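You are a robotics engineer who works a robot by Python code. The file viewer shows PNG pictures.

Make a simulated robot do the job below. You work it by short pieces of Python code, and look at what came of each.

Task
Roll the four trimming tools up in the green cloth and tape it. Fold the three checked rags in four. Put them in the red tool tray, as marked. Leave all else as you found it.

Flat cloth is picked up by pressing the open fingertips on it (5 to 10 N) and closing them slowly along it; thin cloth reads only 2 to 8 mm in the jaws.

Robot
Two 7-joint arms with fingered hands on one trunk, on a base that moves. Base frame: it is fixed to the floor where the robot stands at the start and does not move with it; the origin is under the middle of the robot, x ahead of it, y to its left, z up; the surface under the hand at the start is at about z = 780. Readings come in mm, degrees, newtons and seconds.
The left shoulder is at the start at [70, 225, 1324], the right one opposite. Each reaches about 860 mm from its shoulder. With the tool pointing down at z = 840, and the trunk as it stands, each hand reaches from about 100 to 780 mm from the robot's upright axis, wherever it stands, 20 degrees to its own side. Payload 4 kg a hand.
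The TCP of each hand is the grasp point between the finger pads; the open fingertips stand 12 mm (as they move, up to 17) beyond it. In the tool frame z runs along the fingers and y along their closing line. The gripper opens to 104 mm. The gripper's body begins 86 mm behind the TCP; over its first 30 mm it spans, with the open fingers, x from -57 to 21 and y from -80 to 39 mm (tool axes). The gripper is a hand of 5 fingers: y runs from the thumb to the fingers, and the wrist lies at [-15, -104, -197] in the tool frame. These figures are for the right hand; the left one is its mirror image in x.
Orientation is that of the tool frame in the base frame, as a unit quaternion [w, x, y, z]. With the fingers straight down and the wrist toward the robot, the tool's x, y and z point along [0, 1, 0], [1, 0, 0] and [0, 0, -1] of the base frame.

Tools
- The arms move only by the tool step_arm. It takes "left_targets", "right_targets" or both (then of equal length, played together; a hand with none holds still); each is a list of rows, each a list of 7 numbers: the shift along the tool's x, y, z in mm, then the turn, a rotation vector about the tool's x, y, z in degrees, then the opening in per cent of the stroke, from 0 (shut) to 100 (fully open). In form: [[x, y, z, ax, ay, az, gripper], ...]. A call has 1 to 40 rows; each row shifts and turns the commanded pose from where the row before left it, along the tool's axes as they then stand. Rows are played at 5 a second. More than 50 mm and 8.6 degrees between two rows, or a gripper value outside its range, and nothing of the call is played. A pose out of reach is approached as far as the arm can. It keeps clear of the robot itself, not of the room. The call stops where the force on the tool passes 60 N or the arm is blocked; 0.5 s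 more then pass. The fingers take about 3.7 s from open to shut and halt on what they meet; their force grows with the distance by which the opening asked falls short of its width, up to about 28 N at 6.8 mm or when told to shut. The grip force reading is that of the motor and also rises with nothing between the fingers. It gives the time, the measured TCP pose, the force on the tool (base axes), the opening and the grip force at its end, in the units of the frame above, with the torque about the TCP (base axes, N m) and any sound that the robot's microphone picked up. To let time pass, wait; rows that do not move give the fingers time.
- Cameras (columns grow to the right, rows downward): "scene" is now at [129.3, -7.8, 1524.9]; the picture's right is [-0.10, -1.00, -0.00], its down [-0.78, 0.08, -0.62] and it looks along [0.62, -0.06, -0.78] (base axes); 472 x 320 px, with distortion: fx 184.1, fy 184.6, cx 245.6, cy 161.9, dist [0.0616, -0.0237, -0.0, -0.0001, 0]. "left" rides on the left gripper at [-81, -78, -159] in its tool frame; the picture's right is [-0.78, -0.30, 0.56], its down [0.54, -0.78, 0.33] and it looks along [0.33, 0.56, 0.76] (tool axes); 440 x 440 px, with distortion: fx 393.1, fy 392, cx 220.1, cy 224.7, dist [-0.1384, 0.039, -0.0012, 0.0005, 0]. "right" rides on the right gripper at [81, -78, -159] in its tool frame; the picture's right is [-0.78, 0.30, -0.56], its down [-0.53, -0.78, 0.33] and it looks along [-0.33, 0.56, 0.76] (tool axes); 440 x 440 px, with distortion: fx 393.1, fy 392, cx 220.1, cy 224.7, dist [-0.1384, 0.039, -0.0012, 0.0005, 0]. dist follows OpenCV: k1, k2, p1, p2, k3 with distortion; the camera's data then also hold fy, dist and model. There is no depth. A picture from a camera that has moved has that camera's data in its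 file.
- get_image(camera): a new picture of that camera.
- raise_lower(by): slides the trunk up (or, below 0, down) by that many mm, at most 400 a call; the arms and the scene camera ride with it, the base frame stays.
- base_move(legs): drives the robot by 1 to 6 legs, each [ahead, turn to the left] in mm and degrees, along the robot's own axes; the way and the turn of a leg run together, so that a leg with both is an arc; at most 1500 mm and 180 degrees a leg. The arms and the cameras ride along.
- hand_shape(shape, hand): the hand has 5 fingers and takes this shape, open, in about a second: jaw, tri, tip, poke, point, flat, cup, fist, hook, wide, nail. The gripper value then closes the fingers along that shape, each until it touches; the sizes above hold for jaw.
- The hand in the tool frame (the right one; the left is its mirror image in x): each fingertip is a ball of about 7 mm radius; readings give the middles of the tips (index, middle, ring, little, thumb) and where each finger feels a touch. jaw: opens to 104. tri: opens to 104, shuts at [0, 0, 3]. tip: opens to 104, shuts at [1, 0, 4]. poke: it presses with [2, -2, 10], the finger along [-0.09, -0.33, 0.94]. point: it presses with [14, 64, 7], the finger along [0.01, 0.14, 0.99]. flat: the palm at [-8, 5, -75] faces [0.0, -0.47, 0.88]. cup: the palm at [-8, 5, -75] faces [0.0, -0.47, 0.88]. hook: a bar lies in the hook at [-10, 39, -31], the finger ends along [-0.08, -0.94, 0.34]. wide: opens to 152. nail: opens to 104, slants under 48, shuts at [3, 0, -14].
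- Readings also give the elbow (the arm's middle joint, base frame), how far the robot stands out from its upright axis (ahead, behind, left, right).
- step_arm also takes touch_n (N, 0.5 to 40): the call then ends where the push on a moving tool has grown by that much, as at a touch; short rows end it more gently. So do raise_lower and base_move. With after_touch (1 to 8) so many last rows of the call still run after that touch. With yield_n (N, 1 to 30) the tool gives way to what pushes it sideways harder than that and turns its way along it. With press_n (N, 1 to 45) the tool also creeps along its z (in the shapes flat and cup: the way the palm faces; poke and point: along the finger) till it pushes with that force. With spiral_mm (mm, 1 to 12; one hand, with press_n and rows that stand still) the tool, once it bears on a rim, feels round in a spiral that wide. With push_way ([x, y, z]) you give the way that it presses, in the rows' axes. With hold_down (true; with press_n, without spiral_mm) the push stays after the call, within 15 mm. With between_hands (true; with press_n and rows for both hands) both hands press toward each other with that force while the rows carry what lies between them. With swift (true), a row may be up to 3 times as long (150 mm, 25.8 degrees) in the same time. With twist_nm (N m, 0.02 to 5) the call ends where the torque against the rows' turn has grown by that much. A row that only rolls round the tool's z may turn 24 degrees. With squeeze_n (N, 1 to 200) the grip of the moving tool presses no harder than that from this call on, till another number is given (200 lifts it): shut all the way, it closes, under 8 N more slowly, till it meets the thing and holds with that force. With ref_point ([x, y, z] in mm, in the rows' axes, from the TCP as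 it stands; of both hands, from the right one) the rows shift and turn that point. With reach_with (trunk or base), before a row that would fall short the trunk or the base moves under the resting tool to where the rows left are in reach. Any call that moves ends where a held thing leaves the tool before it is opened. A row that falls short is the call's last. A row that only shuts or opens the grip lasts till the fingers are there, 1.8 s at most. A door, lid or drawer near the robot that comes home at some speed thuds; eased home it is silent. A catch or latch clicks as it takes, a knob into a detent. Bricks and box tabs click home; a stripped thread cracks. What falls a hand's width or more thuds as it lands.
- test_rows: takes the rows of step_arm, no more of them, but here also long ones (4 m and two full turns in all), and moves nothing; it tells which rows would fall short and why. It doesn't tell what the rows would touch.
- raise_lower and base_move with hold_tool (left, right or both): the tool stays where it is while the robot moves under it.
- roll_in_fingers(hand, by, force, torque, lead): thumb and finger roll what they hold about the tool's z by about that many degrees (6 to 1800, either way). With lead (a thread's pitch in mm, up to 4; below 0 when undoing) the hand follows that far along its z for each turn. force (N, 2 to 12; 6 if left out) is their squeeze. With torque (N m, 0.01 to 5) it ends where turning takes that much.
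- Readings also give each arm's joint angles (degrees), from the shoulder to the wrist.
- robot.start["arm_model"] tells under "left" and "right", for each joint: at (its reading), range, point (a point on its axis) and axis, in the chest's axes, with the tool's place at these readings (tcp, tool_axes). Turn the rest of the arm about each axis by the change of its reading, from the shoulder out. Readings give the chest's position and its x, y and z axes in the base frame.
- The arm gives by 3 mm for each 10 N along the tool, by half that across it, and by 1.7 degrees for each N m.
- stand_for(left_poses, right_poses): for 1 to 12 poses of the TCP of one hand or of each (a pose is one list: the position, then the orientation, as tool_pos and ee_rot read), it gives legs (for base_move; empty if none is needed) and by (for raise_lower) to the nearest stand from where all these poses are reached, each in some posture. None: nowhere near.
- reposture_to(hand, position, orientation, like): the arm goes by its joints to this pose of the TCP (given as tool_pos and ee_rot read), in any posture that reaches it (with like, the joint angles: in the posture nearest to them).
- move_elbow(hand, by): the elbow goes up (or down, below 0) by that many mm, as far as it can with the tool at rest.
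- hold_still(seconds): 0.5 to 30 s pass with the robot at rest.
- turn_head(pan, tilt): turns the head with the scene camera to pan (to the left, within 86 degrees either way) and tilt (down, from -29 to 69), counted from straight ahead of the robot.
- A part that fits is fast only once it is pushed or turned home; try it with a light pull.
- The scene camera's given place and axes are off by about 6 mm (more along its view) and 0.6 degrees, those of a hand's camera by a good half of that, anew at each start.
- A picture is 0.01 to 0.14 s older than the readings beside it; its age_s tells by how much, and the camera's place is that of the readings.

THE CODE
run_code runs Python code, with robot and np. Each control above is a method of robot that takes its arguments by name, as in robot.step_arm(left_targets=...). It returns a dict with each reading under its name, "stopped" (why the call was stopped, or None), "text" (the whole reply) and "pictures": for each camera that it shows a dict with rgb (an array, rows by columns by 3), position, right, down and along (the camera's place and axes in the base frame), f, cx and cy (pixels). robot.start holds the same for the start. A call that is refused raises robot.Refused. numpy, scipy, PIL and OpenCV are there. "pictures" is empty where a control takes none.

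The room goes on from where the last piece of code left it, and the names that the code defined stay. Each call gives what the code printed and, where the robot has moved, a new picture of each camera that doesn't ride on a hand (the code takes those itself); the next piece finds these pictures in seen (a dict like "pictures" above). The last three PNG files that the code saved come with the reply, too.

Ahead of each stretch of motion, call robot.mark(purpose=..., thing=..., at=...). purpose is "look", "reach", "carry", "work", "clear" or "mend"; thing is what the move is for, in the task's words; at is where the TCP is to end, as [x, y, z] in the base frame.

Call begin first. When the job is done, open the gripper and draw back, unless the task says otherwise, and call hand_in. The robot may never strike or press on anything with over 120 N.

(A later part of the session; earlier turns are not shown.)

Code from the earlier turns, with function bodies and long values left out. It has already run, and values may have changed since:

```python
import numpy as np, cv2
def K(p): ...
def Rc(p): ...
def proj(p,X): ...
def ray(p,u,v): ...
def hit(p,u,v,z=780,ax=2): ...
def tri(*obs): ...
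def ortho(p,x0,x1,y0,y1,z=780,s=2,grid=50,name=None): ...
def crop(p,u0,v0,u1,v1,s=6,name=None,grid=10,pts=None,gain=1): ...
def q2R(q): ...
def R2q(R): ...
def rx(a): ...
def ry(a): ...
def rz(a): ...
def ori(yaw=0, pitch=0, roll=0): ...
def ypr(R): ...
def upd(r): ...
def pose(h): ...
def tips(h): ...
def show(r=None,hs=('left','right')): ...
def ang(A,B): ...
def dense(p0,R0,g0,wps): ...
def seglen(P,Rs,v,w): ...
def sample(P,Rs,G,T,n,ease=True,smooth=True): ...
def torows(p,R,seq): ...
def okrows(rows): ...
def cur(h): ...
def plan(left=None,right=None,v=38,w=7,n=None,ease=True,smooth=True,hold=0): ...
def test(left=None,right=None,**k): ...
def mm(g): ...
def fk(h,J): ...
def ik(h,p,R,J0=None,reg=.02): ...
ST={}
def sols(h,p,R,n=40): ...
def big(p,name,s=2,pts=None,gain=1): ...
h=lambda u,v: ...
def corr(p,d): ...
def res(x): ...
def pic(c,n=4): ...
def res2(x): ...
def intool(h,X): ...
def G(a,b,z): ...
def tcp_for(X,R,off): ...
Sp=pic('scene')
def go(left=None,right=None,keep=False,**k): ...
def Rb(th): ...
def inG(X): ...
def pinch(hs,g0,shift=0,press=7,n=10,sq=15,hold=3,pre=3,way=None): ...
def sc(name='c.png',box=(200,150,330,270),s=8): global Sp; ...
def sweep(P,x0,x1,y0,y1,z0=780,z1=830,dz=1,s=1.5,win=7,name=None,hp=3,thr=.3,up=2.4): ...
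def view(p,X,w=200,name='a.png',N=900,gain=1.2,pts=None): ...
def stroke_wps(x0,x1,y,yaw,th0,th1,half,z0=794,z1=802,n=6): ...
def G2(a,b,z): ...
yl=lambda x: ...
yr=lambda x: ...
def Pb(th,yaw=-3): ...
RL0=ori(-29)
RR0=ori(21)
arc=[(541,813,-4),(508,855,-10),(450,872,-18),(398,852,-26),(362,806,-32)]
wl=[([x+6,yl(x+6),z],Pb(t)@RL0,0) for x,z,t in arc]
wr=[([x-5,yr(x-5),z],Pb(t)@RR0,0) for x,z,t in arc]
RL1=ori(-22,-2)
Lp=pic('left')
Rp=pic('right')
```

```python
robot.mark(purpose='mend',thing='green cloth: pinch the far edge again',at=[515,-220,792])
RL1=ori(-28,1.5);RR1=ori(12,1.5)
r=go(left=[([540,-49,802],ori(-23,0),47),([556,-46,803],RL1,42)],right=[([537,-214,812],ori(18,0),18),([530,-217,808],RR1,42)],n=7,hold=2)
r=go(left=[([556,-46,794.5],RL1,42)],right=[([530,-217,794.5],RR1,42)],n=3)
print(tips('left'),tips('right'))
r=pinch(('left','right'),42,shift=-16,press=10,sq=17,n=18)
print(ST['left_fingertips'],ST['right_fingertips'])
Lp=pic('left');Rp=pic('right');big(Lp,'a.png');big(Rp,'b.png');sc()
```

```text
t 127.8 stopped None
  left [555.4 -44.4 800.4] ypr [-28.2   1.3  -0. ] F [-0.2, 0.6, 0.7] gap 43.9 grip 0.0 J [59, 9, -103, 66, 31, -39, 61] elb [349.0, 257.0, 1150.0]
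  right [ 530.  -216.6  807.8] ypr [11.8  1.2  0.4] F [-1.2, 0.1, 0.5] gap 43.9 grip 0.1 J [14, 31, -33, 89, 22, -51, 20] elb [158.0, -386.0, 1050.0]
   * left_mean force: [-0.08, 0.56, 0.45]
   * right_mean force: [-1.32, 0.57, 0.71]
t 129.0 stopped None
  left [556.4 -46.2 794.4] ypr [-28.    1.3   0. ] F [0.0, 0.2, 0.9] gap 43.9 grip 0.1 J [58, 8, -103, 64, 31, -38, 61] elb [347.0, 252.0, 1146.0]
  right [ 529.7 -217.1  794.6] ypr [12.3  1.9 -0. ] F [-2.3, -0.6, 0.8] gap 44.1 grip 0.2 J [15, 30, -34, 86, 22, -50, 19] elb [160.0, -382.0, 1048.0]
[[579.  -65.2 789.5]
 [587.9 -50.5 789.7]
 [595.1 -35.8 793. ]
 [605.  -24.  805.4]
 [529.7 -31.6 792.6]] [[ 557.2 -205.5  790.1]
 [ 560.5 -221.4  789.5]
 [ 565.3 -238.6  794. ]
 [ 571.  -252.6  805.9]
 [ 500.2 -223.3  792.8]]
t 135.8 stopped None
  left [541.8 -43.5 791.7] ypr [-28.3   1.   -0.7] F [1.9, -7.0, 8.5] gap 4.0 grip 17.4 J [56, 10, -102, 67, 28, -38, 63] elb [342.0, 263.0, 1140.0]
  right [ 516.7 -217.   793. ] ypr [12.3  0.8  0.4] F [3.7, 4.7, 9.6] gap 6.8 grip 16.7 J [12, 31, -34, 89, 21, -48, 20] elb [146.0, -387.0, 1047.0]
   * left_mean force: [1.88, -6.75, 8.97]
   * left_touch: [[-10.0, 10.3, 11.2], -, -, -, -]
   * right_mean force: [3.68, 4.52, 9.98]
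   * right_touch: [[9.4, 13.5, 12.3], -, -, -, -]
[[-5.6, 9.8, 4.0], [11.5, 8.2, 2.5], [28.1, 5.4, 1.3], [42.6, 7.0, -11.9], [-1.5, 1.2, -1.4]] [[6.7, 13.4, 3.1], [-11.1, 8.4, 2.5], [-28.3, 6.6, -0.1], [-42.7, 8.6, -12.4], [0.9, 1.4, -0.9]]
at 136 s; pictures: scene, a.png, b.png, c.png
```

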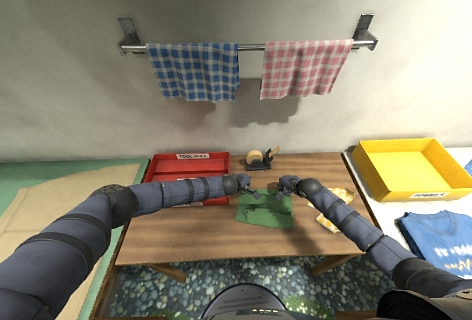

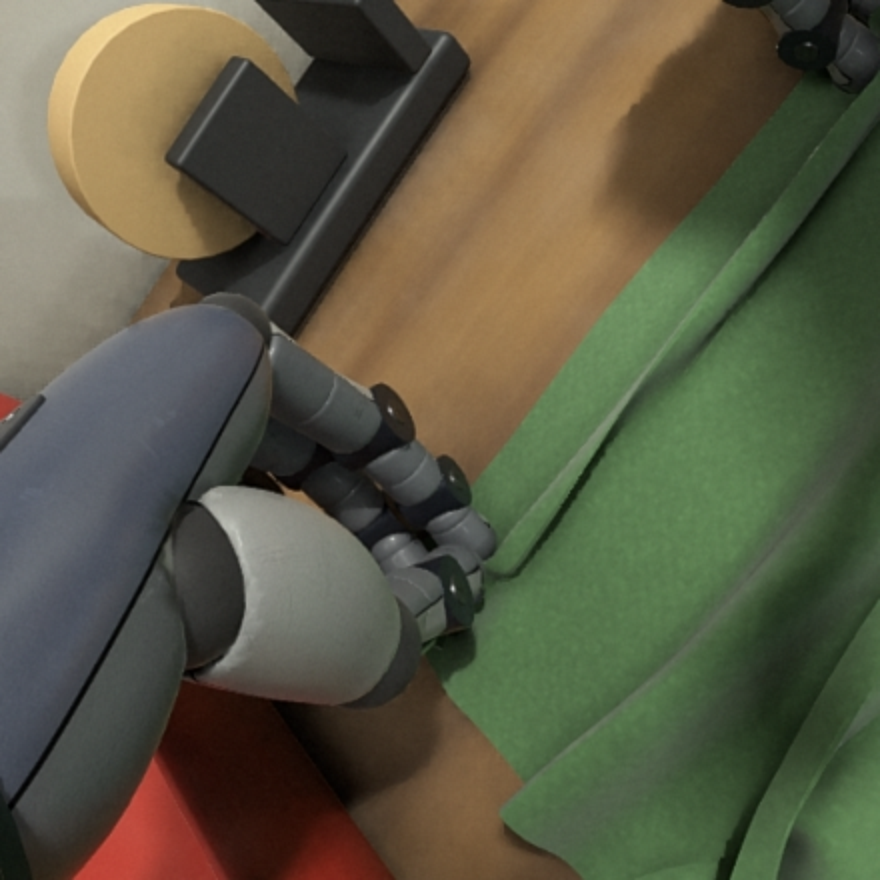

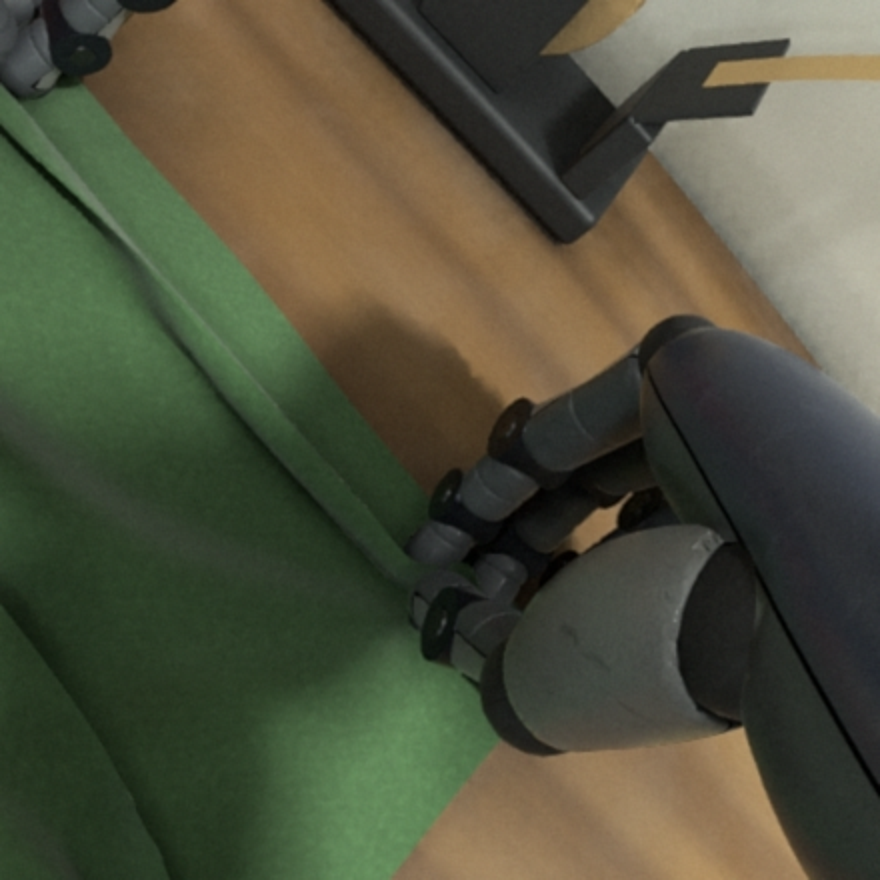

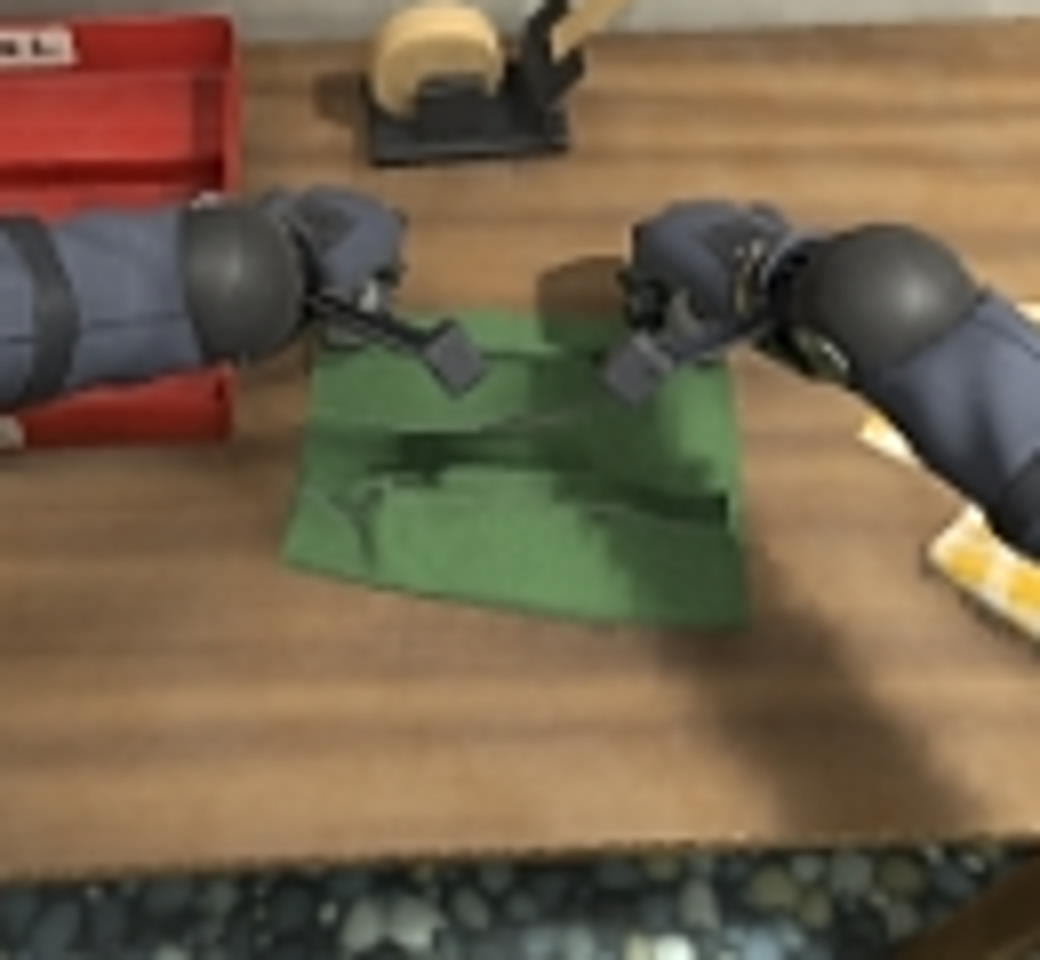

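```python
A3=rz(-8); O3=np.array([529.2,-130.3,0])
def G3(a,b,z): return O3+A3@np.array([a,b,z])
print((pose('left')[0]-O3)@A3,(pose('right')[0]-O3)@A3)
RL0=ori(-28);RR0=ori(12)
arc=[(-1,796,0,85.5),(-10,815,-4,84),(-35,846,-10,84),(-75,858,-18,84),(-115,843,-26,84),(-143,817,-32,84)]
wl=[(G3(a,b,z),Pb(t,-8)@RL0,0) for a,z,t,b in arc]; wr=[(G3(a,-b,z),Pb(t,-8)@RR0,0) for a,z,t,b in arc]
robot.mark(purpose='work',thing='green cloth: wind the far end over the tools',at=wr[-1][0].tolist())
r=go(left=wl[:4],right=wr[:4],v=10,w=4)
Lp=pic('left');Rp=pic('right');big(Lp,'a.png');big(Rp,'b.png');sc()
```

```text
[  0.4  87.7 791.7] [ -0.3 -87.6 793. ]
t 138.8 stopped None
  left [467.  -33.1 851.7] ypr [-28.8 -16.2   7.2] F [-0.4, 0.0, 0.5] gap 3.4 grip 16.6 J [49, 21, -102, 99, -11, -62, 82] elb [304.0, 326.0, 1114.0]
  right [ 441.4 -205.4  852.3] ypr [ 12.7 -15.7  -6.7] F [-1.2, 0.7, 0.4] gap 6.8 grip 17.0 J [-13, 32, -24, 114, -10, -43, 33] elb [25.0, -392.0, 1043.0]
at 139 s; pictures: scene, a.png, b.png, c.png
```

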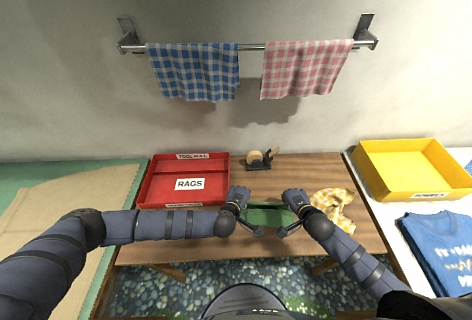

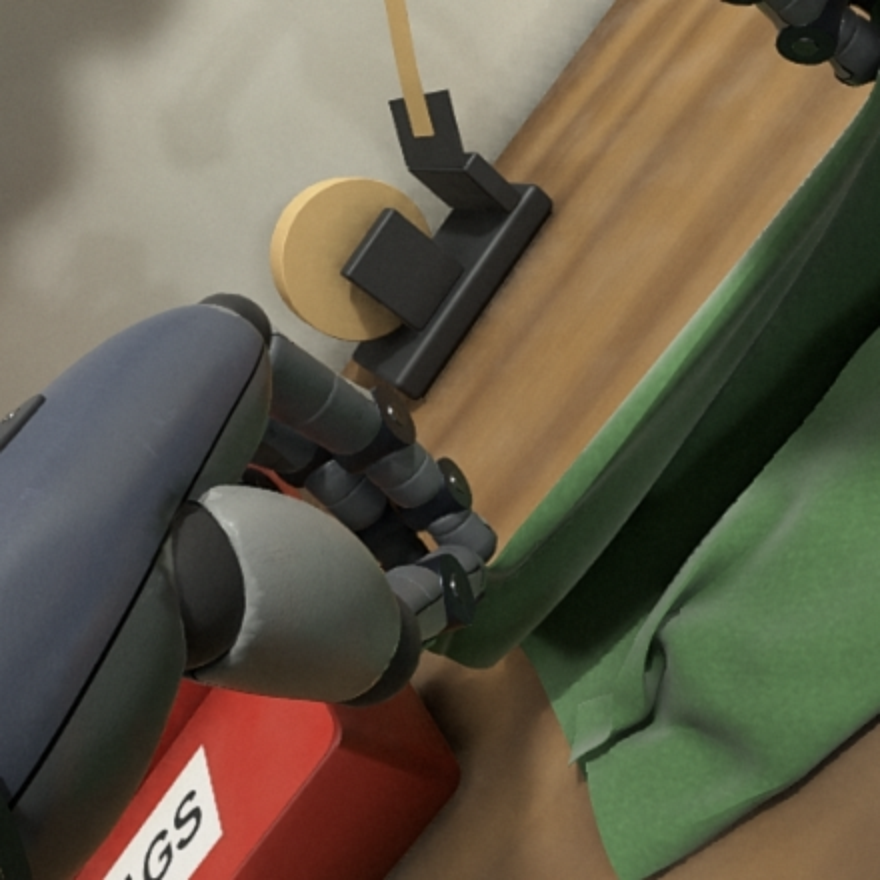

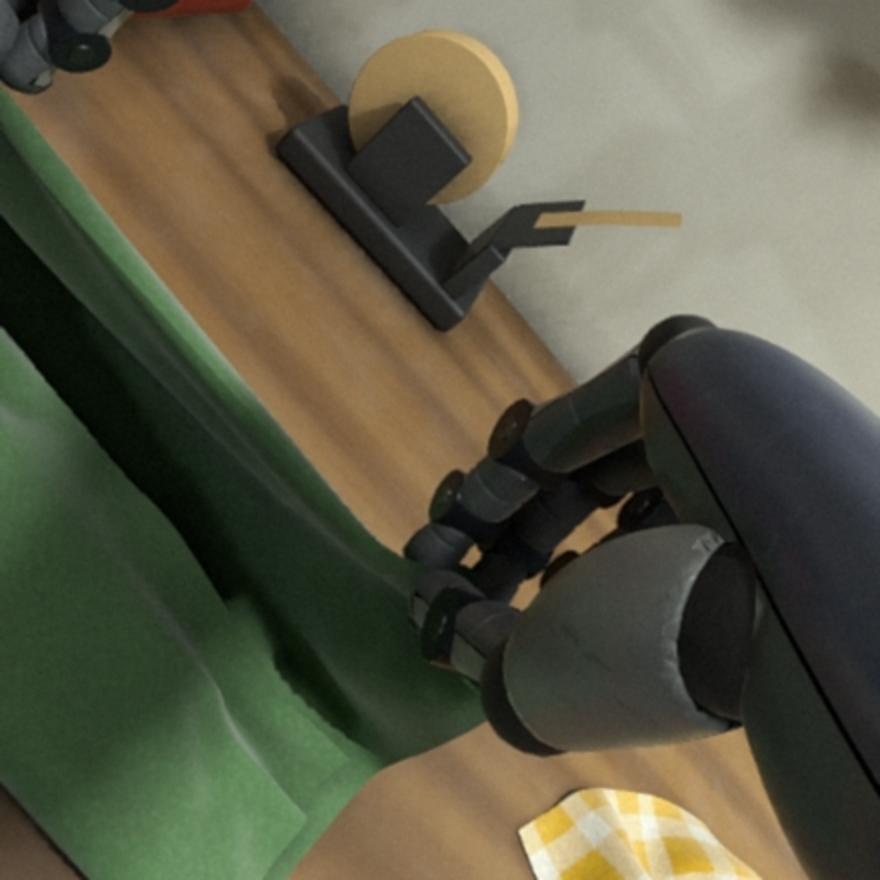

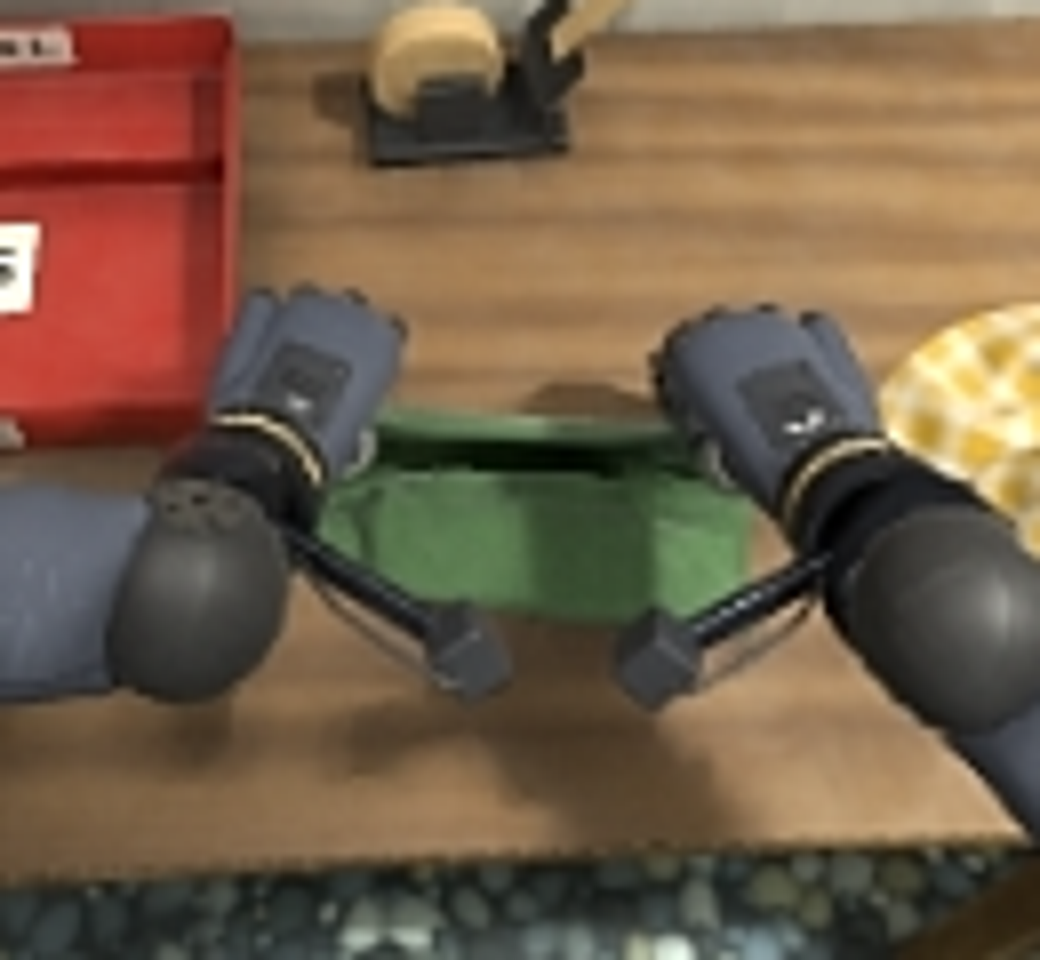

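```python
LT1,RT1=Lp,Rp
arc=[(-115,842,-28,85),(-150,818,-38,85)]
wl=[(G3(a,b,z),Pb(t,-8)@RL0,0) for a,z,t,b in arc]; wr=[(G3(a,-b,z),Pb(t,-8)@RR0,0) for a,z,t,b in arc]
t=test(left=wl,right=wr,v=10,w=4)
if 'every row' in t['text']:
    r=go(left=wl,right=wr,v=10,w=4)
    Lp=pic('left');Rp=pic('right');big(Lp,'a.png');big(Rp,'b.png');sc()
```

```text
11 rows: every row is in reach
left fingertips at the last pose, as now bent (base frame): [[399.0, -31.0, 813.0], [404.0, -15.0, 817.0], [407.0, 2.0, 820.0], [407.0, 15.0, 835.0], [393.0, -23.0, 813.0]]
right fingertips at the last pose, as now bent (base frame): [[378.0, -188.0, 815.0], [376.0, -205.0, 817.0], [375.0, -222.0, 822.0], [371.0, -235.0, 836.0], [366.0, -195.0, 814.0]]
t 140.2 stopped stopped in row 5 (left hand): the held thing left the tool; the commanded pose is now the measured one
  left [435.7 -30.8 845.1] ypr [-29.9 -23.6   9.2] F [0.0, 1.9, 0.4] gap 0.0 grip 4.3 J [42, 22, -104, 101, -28, -65, 87] elb [277.0, 333.0, 1091.0]
  right [ 412.6 -200.3  845. ] ypr [ 14.2 -23.7  -9.6] F [-1.1, -0.9, -0.5] gap 6.8 grip 17.0 J [-24, 26, -20, 114, -28, -30, 39] elb [-34.0, -362.0, 1042.0]
   * stopped in row 5 (left hand): the held thing left the tool; the commanded pose is now the measured one
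at 140 s; pictures: scene, a.png, b.png, c.png
```

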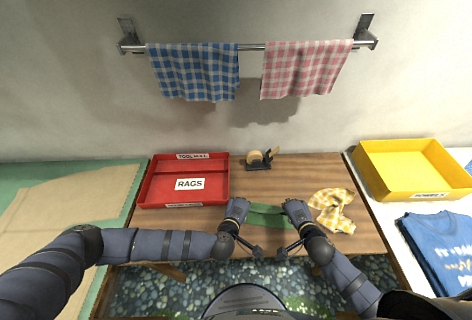

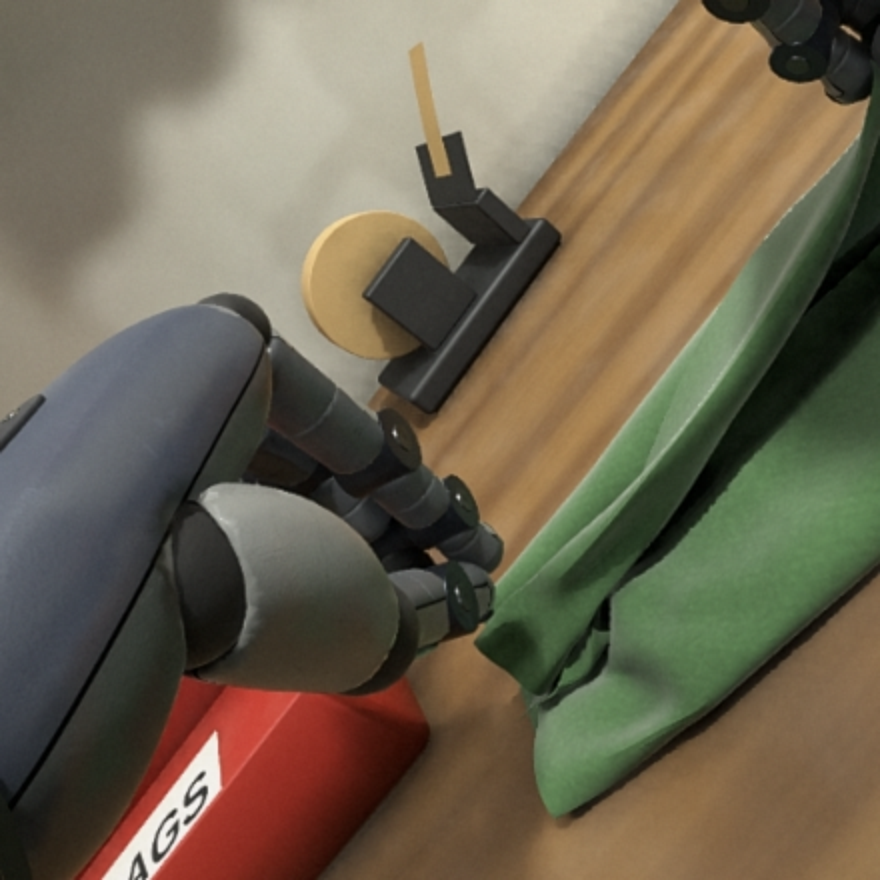

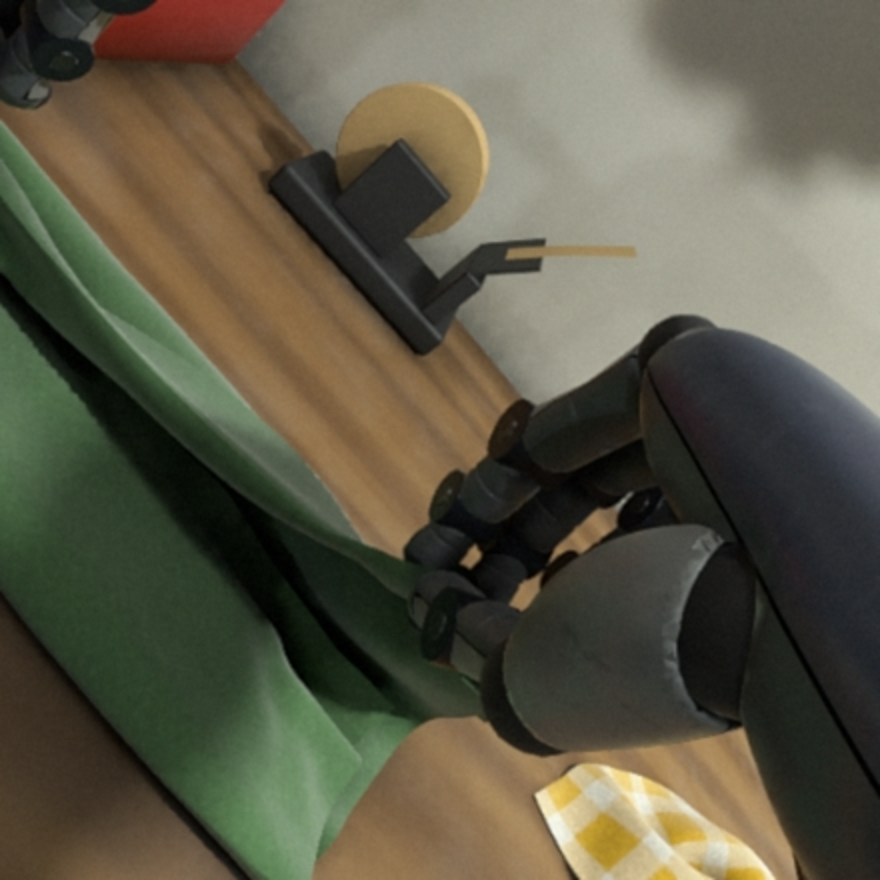

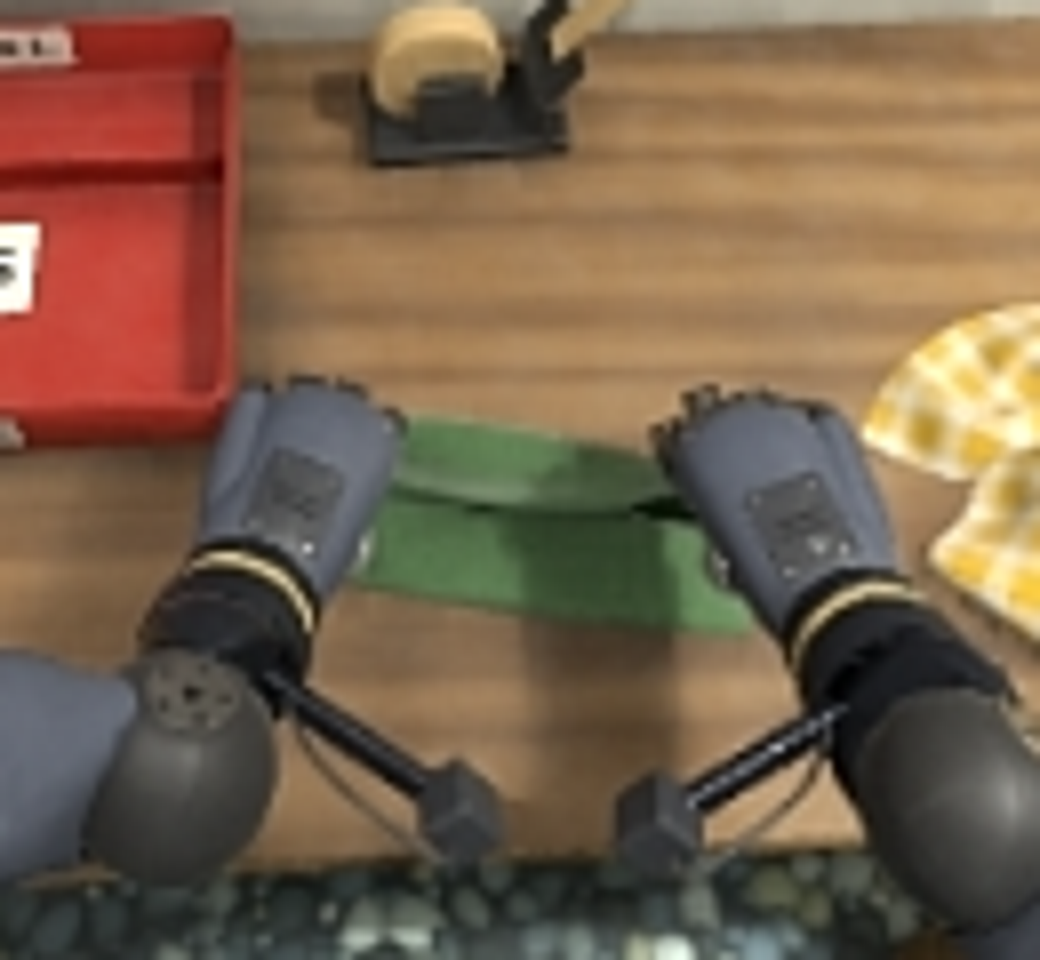

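```python
Lp=pic('left',12);Rp=pic('right',12);LT2,RT2=Lp,Rp
Z,Q=sweep([Lp,Rp],380,520,-240,10,z0=780,z1=850,name='a.png',win=8,hp=4,thr=.25,up=2.8)
print(tri((Lp,)+h(645,465),(Rp,)+h(103,310)))
view(Lp,[450,-60,805],170,name='b.png',gain=1.6);view(Rp,[450,-120,810],220,name='c.png',gain=1.8)
print(tips('left'),tips('right'),Lp['position'],Rp['position'])
```

```text
(array([461.4, -87.6, 800.4]), [0.0, 0.0])
[[441.3 -40.4 842.3]
 [446.5 -23.3 845. ]
 [450.3  -7.6 850.8]
 [453.1   5.9 864.1]
 [434.8 -29.6 843.3]] [[ 424.6 -191.   846.6]
 [ 423.1 -209.4  847.8]
 [ 423.4 -226.3  852. ]
 [ 422.5 -239.1  866.2]
 [ 413.3 -199.1  846.2]] [268.9 -55.6 946.6] [ 264.6 -126.6  942.6]
at 140 s; pictures: a.png, b.png, c.png
```

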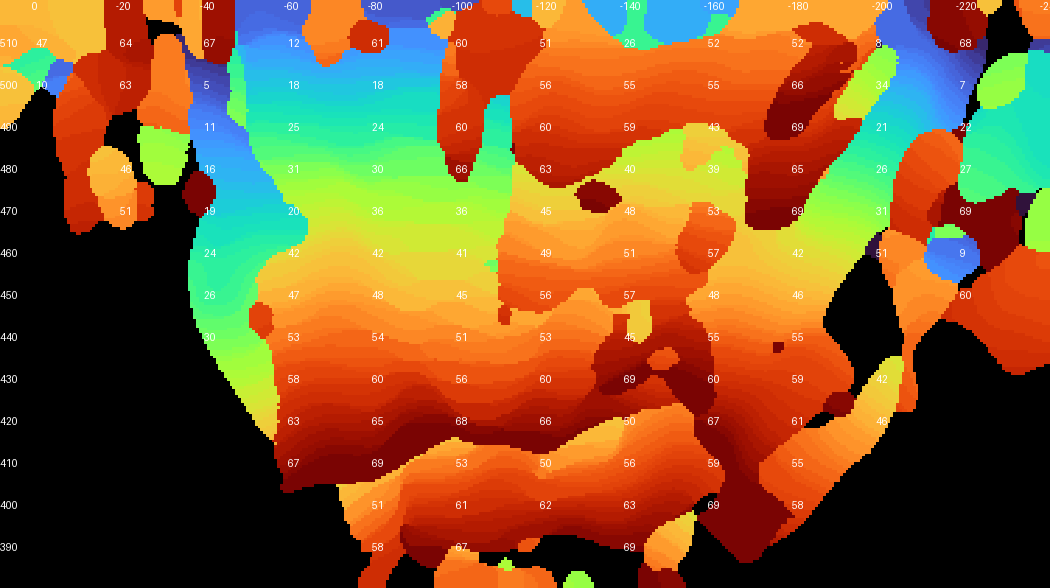

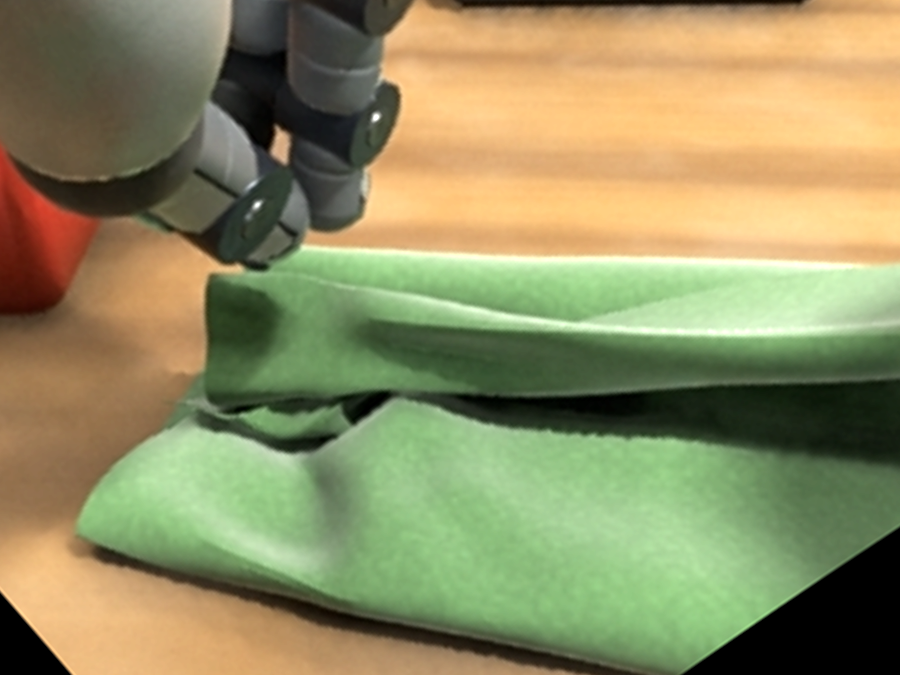

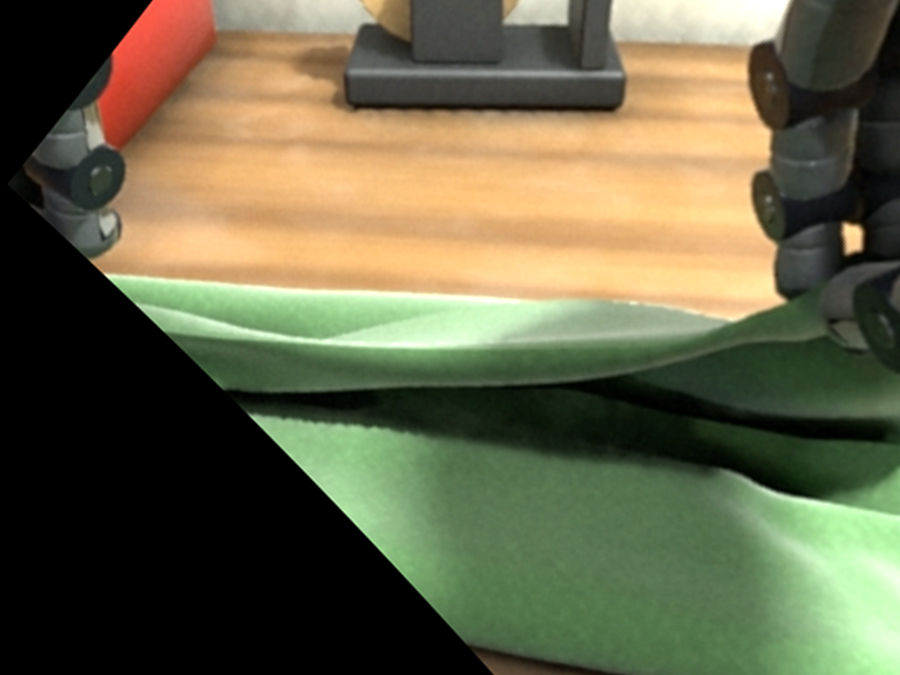

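```python
for n,uv in {'corner':(476,645),'foldL':(538,694),'edge1':(530,590),'edge2':(585,535),'cusp':(645,465),'loopL':(500,588),'loop2':(600,462),'fold2':(600,600),'fold3':(690,490)}.items():
    print(n,[hit(Lp,*h(*uv),z=z).round(0).tolist()[:2] for z in(790,800,810,820)])
crop(Lp,210,210,370,370,s=6,name='a.png',grid=10,gain=1.7)
ortho(Sp,380,540,-240,20,z=800,s=4,name='b.png',grid=20)
crop(Rp,0,40,200,300,s=4,name='c.png',grid=20,gain=2)
```

```text
corner [[492.0, -7.0], [478.0, -11.0], [463.0, -14.0], [449.0, -17.0]]
foldL [[451.0, -13.0], [439.0, -16.0], [428.0, -18.0], [416.0, -21.0]]
edge1 [[486.0, -34.0], [472.0, -36.0], [458.0, -37.0], [444.0, -38.0]]
edge2 [[479.0, -60.0], [466.0, -60.0], [452.0, -59.0], [439.0, -59.0]]
cusp [[475.0, -90.0], [462.0, -88.0], [449.0, -85.0], [436.0, -83.0]]
loopL [[501.0, -28.0], [486.0, -29.0], [471.0, -31.0], [456.0, -33.0]]
loop2 [[497.0, -84.0], [482.0, -82.0], [468.0, -80.0], [453.0, -79.0]]
fold2 [[454.0, -46.0], [442.0, -47.0], [430.0, -48.0], [418.0, -48.0]]
fold3 [[450.0, -89.0], [439.0, -87.0], [427.0, -85.0], [415.0, -82.0]]
at 140 s; pictures: a.png, b.png, c.png
```

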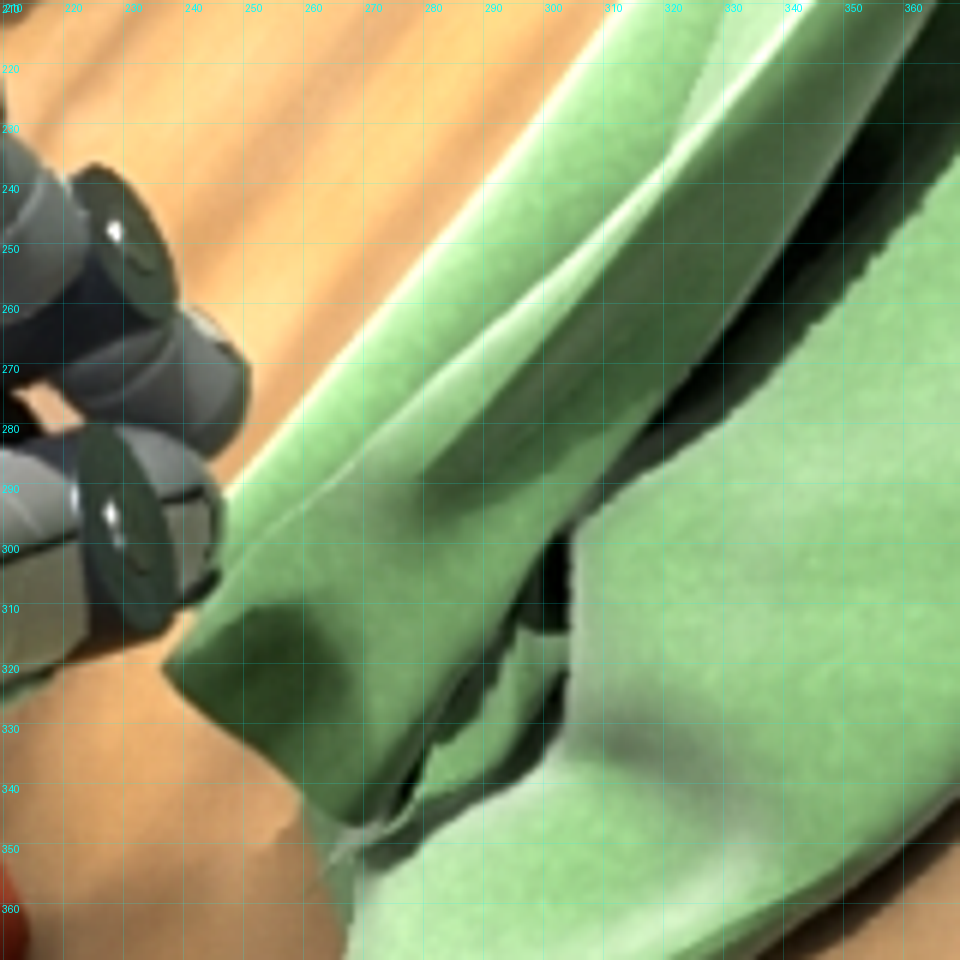

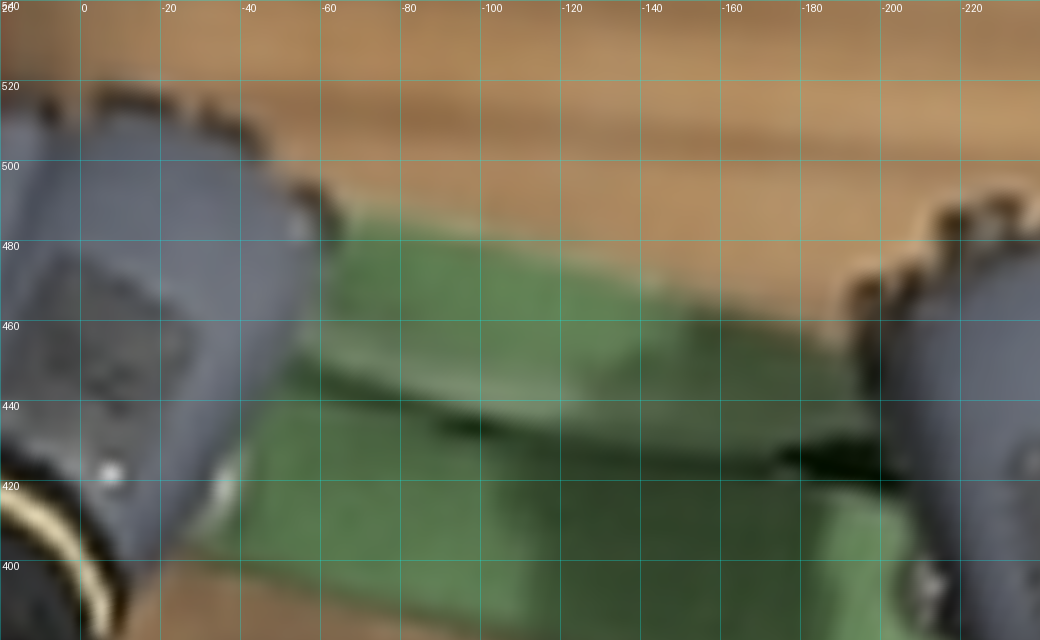

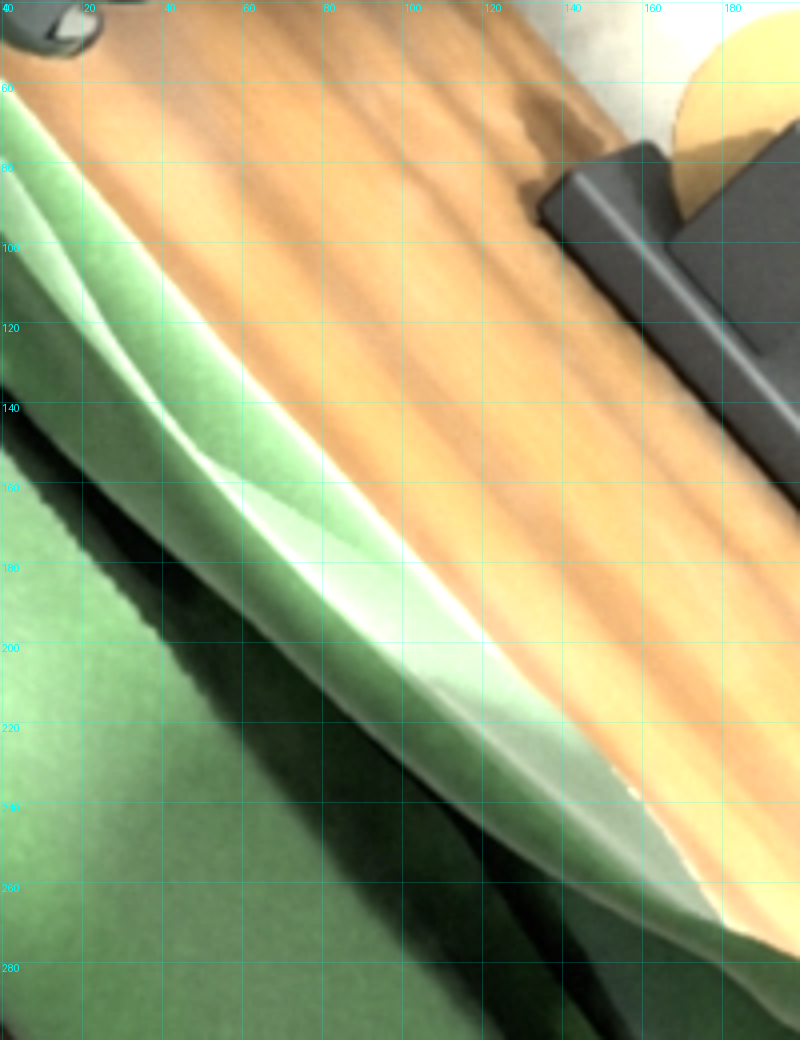

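```python
robot.mark(purpose='mend',thing='green cloth: left corner of the far end',at=[458,-28,803])
RL1=ori(-16,-4)
r=go(left=[([455,-28,838],RL1,30)],v=12,w=5,squeeze_n=7)
Lp2=pic('left',8);view(Lp2,[455,-50,800],150,name='a.png',gain=1.6,pts=tips('left'));crop(Lp2,190,220,380,410,s=5,name='b.png',grid=10,gain=1.7)
ortho(Lp2,400,520,-130,20,z=805,s=6,name='c.png',grid=10)
```

```text
t 142.2 stopped None
  left [455.3 -27.5 837.6] ypr [-16.2  -3.8   0.1] F [0.1, 1.6, -1.3] gap 29.1 grip 0.1 J [47, 19, -95, 97, 5, -66, 81] elb [300.0, 316.0, 1106.0]
at 142 s; pictures: scene, a.png, b.png, c.png
```

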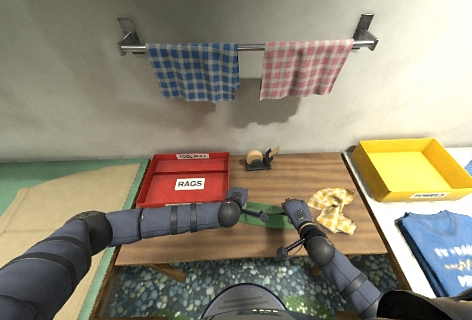

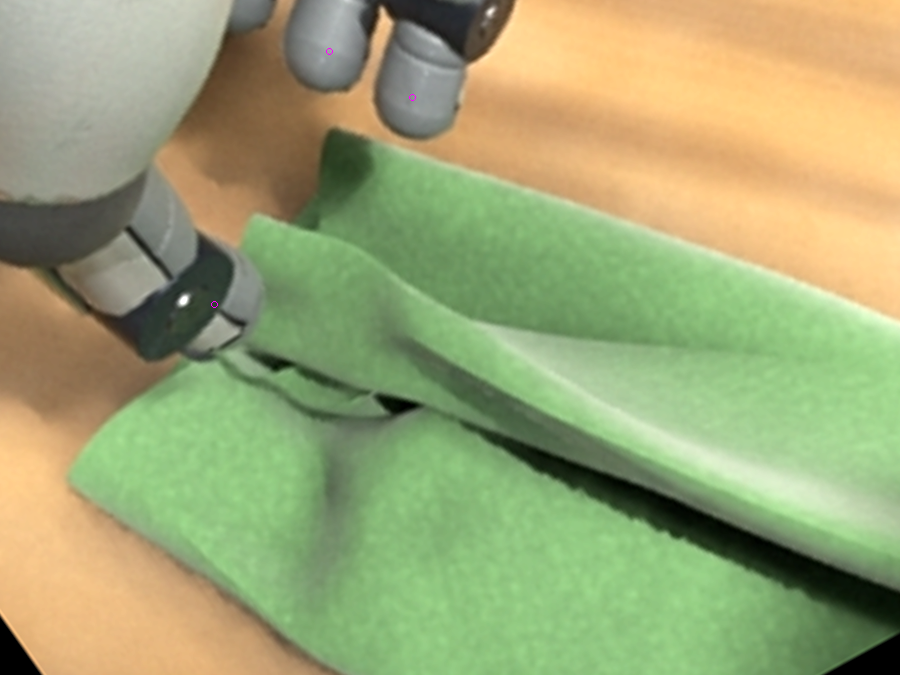

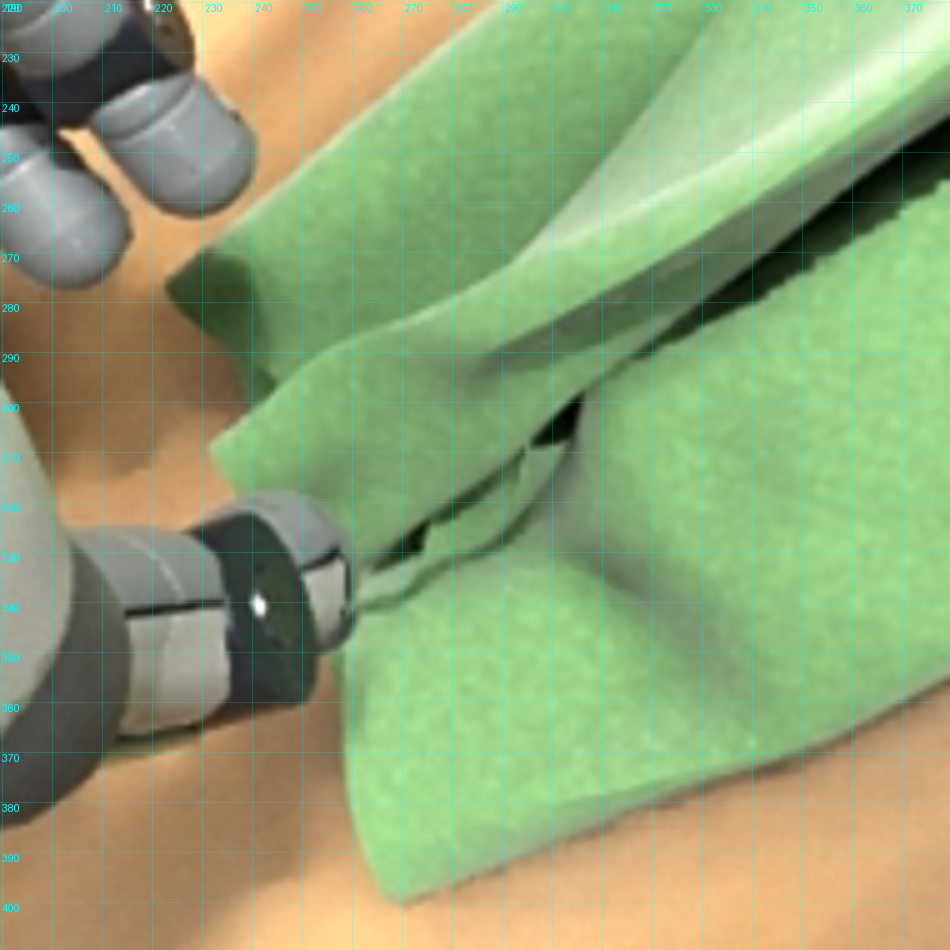

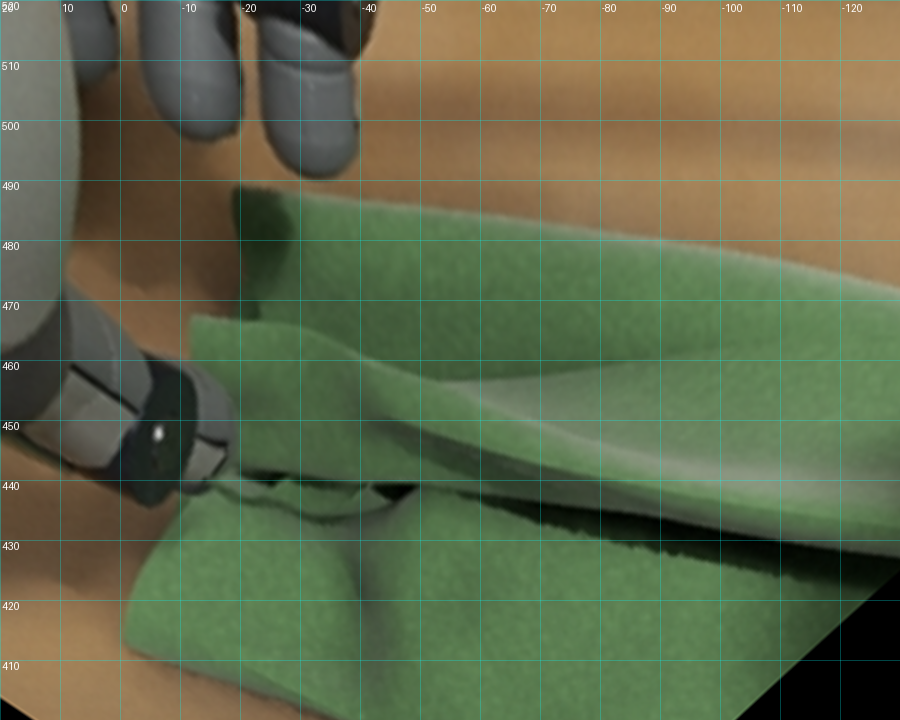

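```python
print(tri((Lp,237,320.5),(Lp2,231.3,309)), tri((Lp,304.3,297.5),(Lp2,307,298)), tri((Lp,280,290),(Lp2,283,294)))
```

```text
(array([463.4, -14.2, 810.9]), [0.1, 0.1]) (array([442.2, -49.3, 798.1]), [0.2, 0.2]) (array([446.1, -44.1, 812.3]), [1.0, 1.0])
at 142 s; pictures: none, as the robot has not moved
```

```python
RL1=ori(-20,-2)
r=go(left=[([456,-32,802.5],RL1,30)],v=10,w=5)
r=go(left=[([454,-32,802],RL1,0)],n=7,ease=False,hold=3,squeeze_n=7,keep=True)
print(ST['left_fingertips'])
Lp=pic('left',6);Rp=pic('right');view(Lp,[455,-50,800],150,name='a.png',gain=1.6);big(Rp,'b.png',gain=1.6)
```

```text
t 143.6 stopped None
  left [455.9 -33.3 802.9] ypr [-20.   -2.   -0.1] F [0.2, 0.8, 1.8] gap 30.0 grip 0.1 J [45, 18, -96, 90, 6, -59, 78] elb [297.0, 306.0, 1099.0]
t 147.7 stopped None
  left [454.2 -32.8 802.7] ypr [-19.9  -2.   -0.1] F [0.7, 1.5, 1.2] gap 10.8 grip 6.5 J [45, 18, -96, 90, 6, -59, 78] elb [296.0, 307.1, 1099.0]
   * left_mean force: [0.61, 1.43, 1.13]
   * right_mean force: [-1.47, -0.75, -0.64]
[[-5.5, 10.3, 2.8], [11.3, 11.8, 3.1], [28.0, 9.8, -0.3], [42.7, 10.5, -11.6], [-1.1, -3.7, -0.2]]
at 148 s; pictures: scene, a.png, b.png
```

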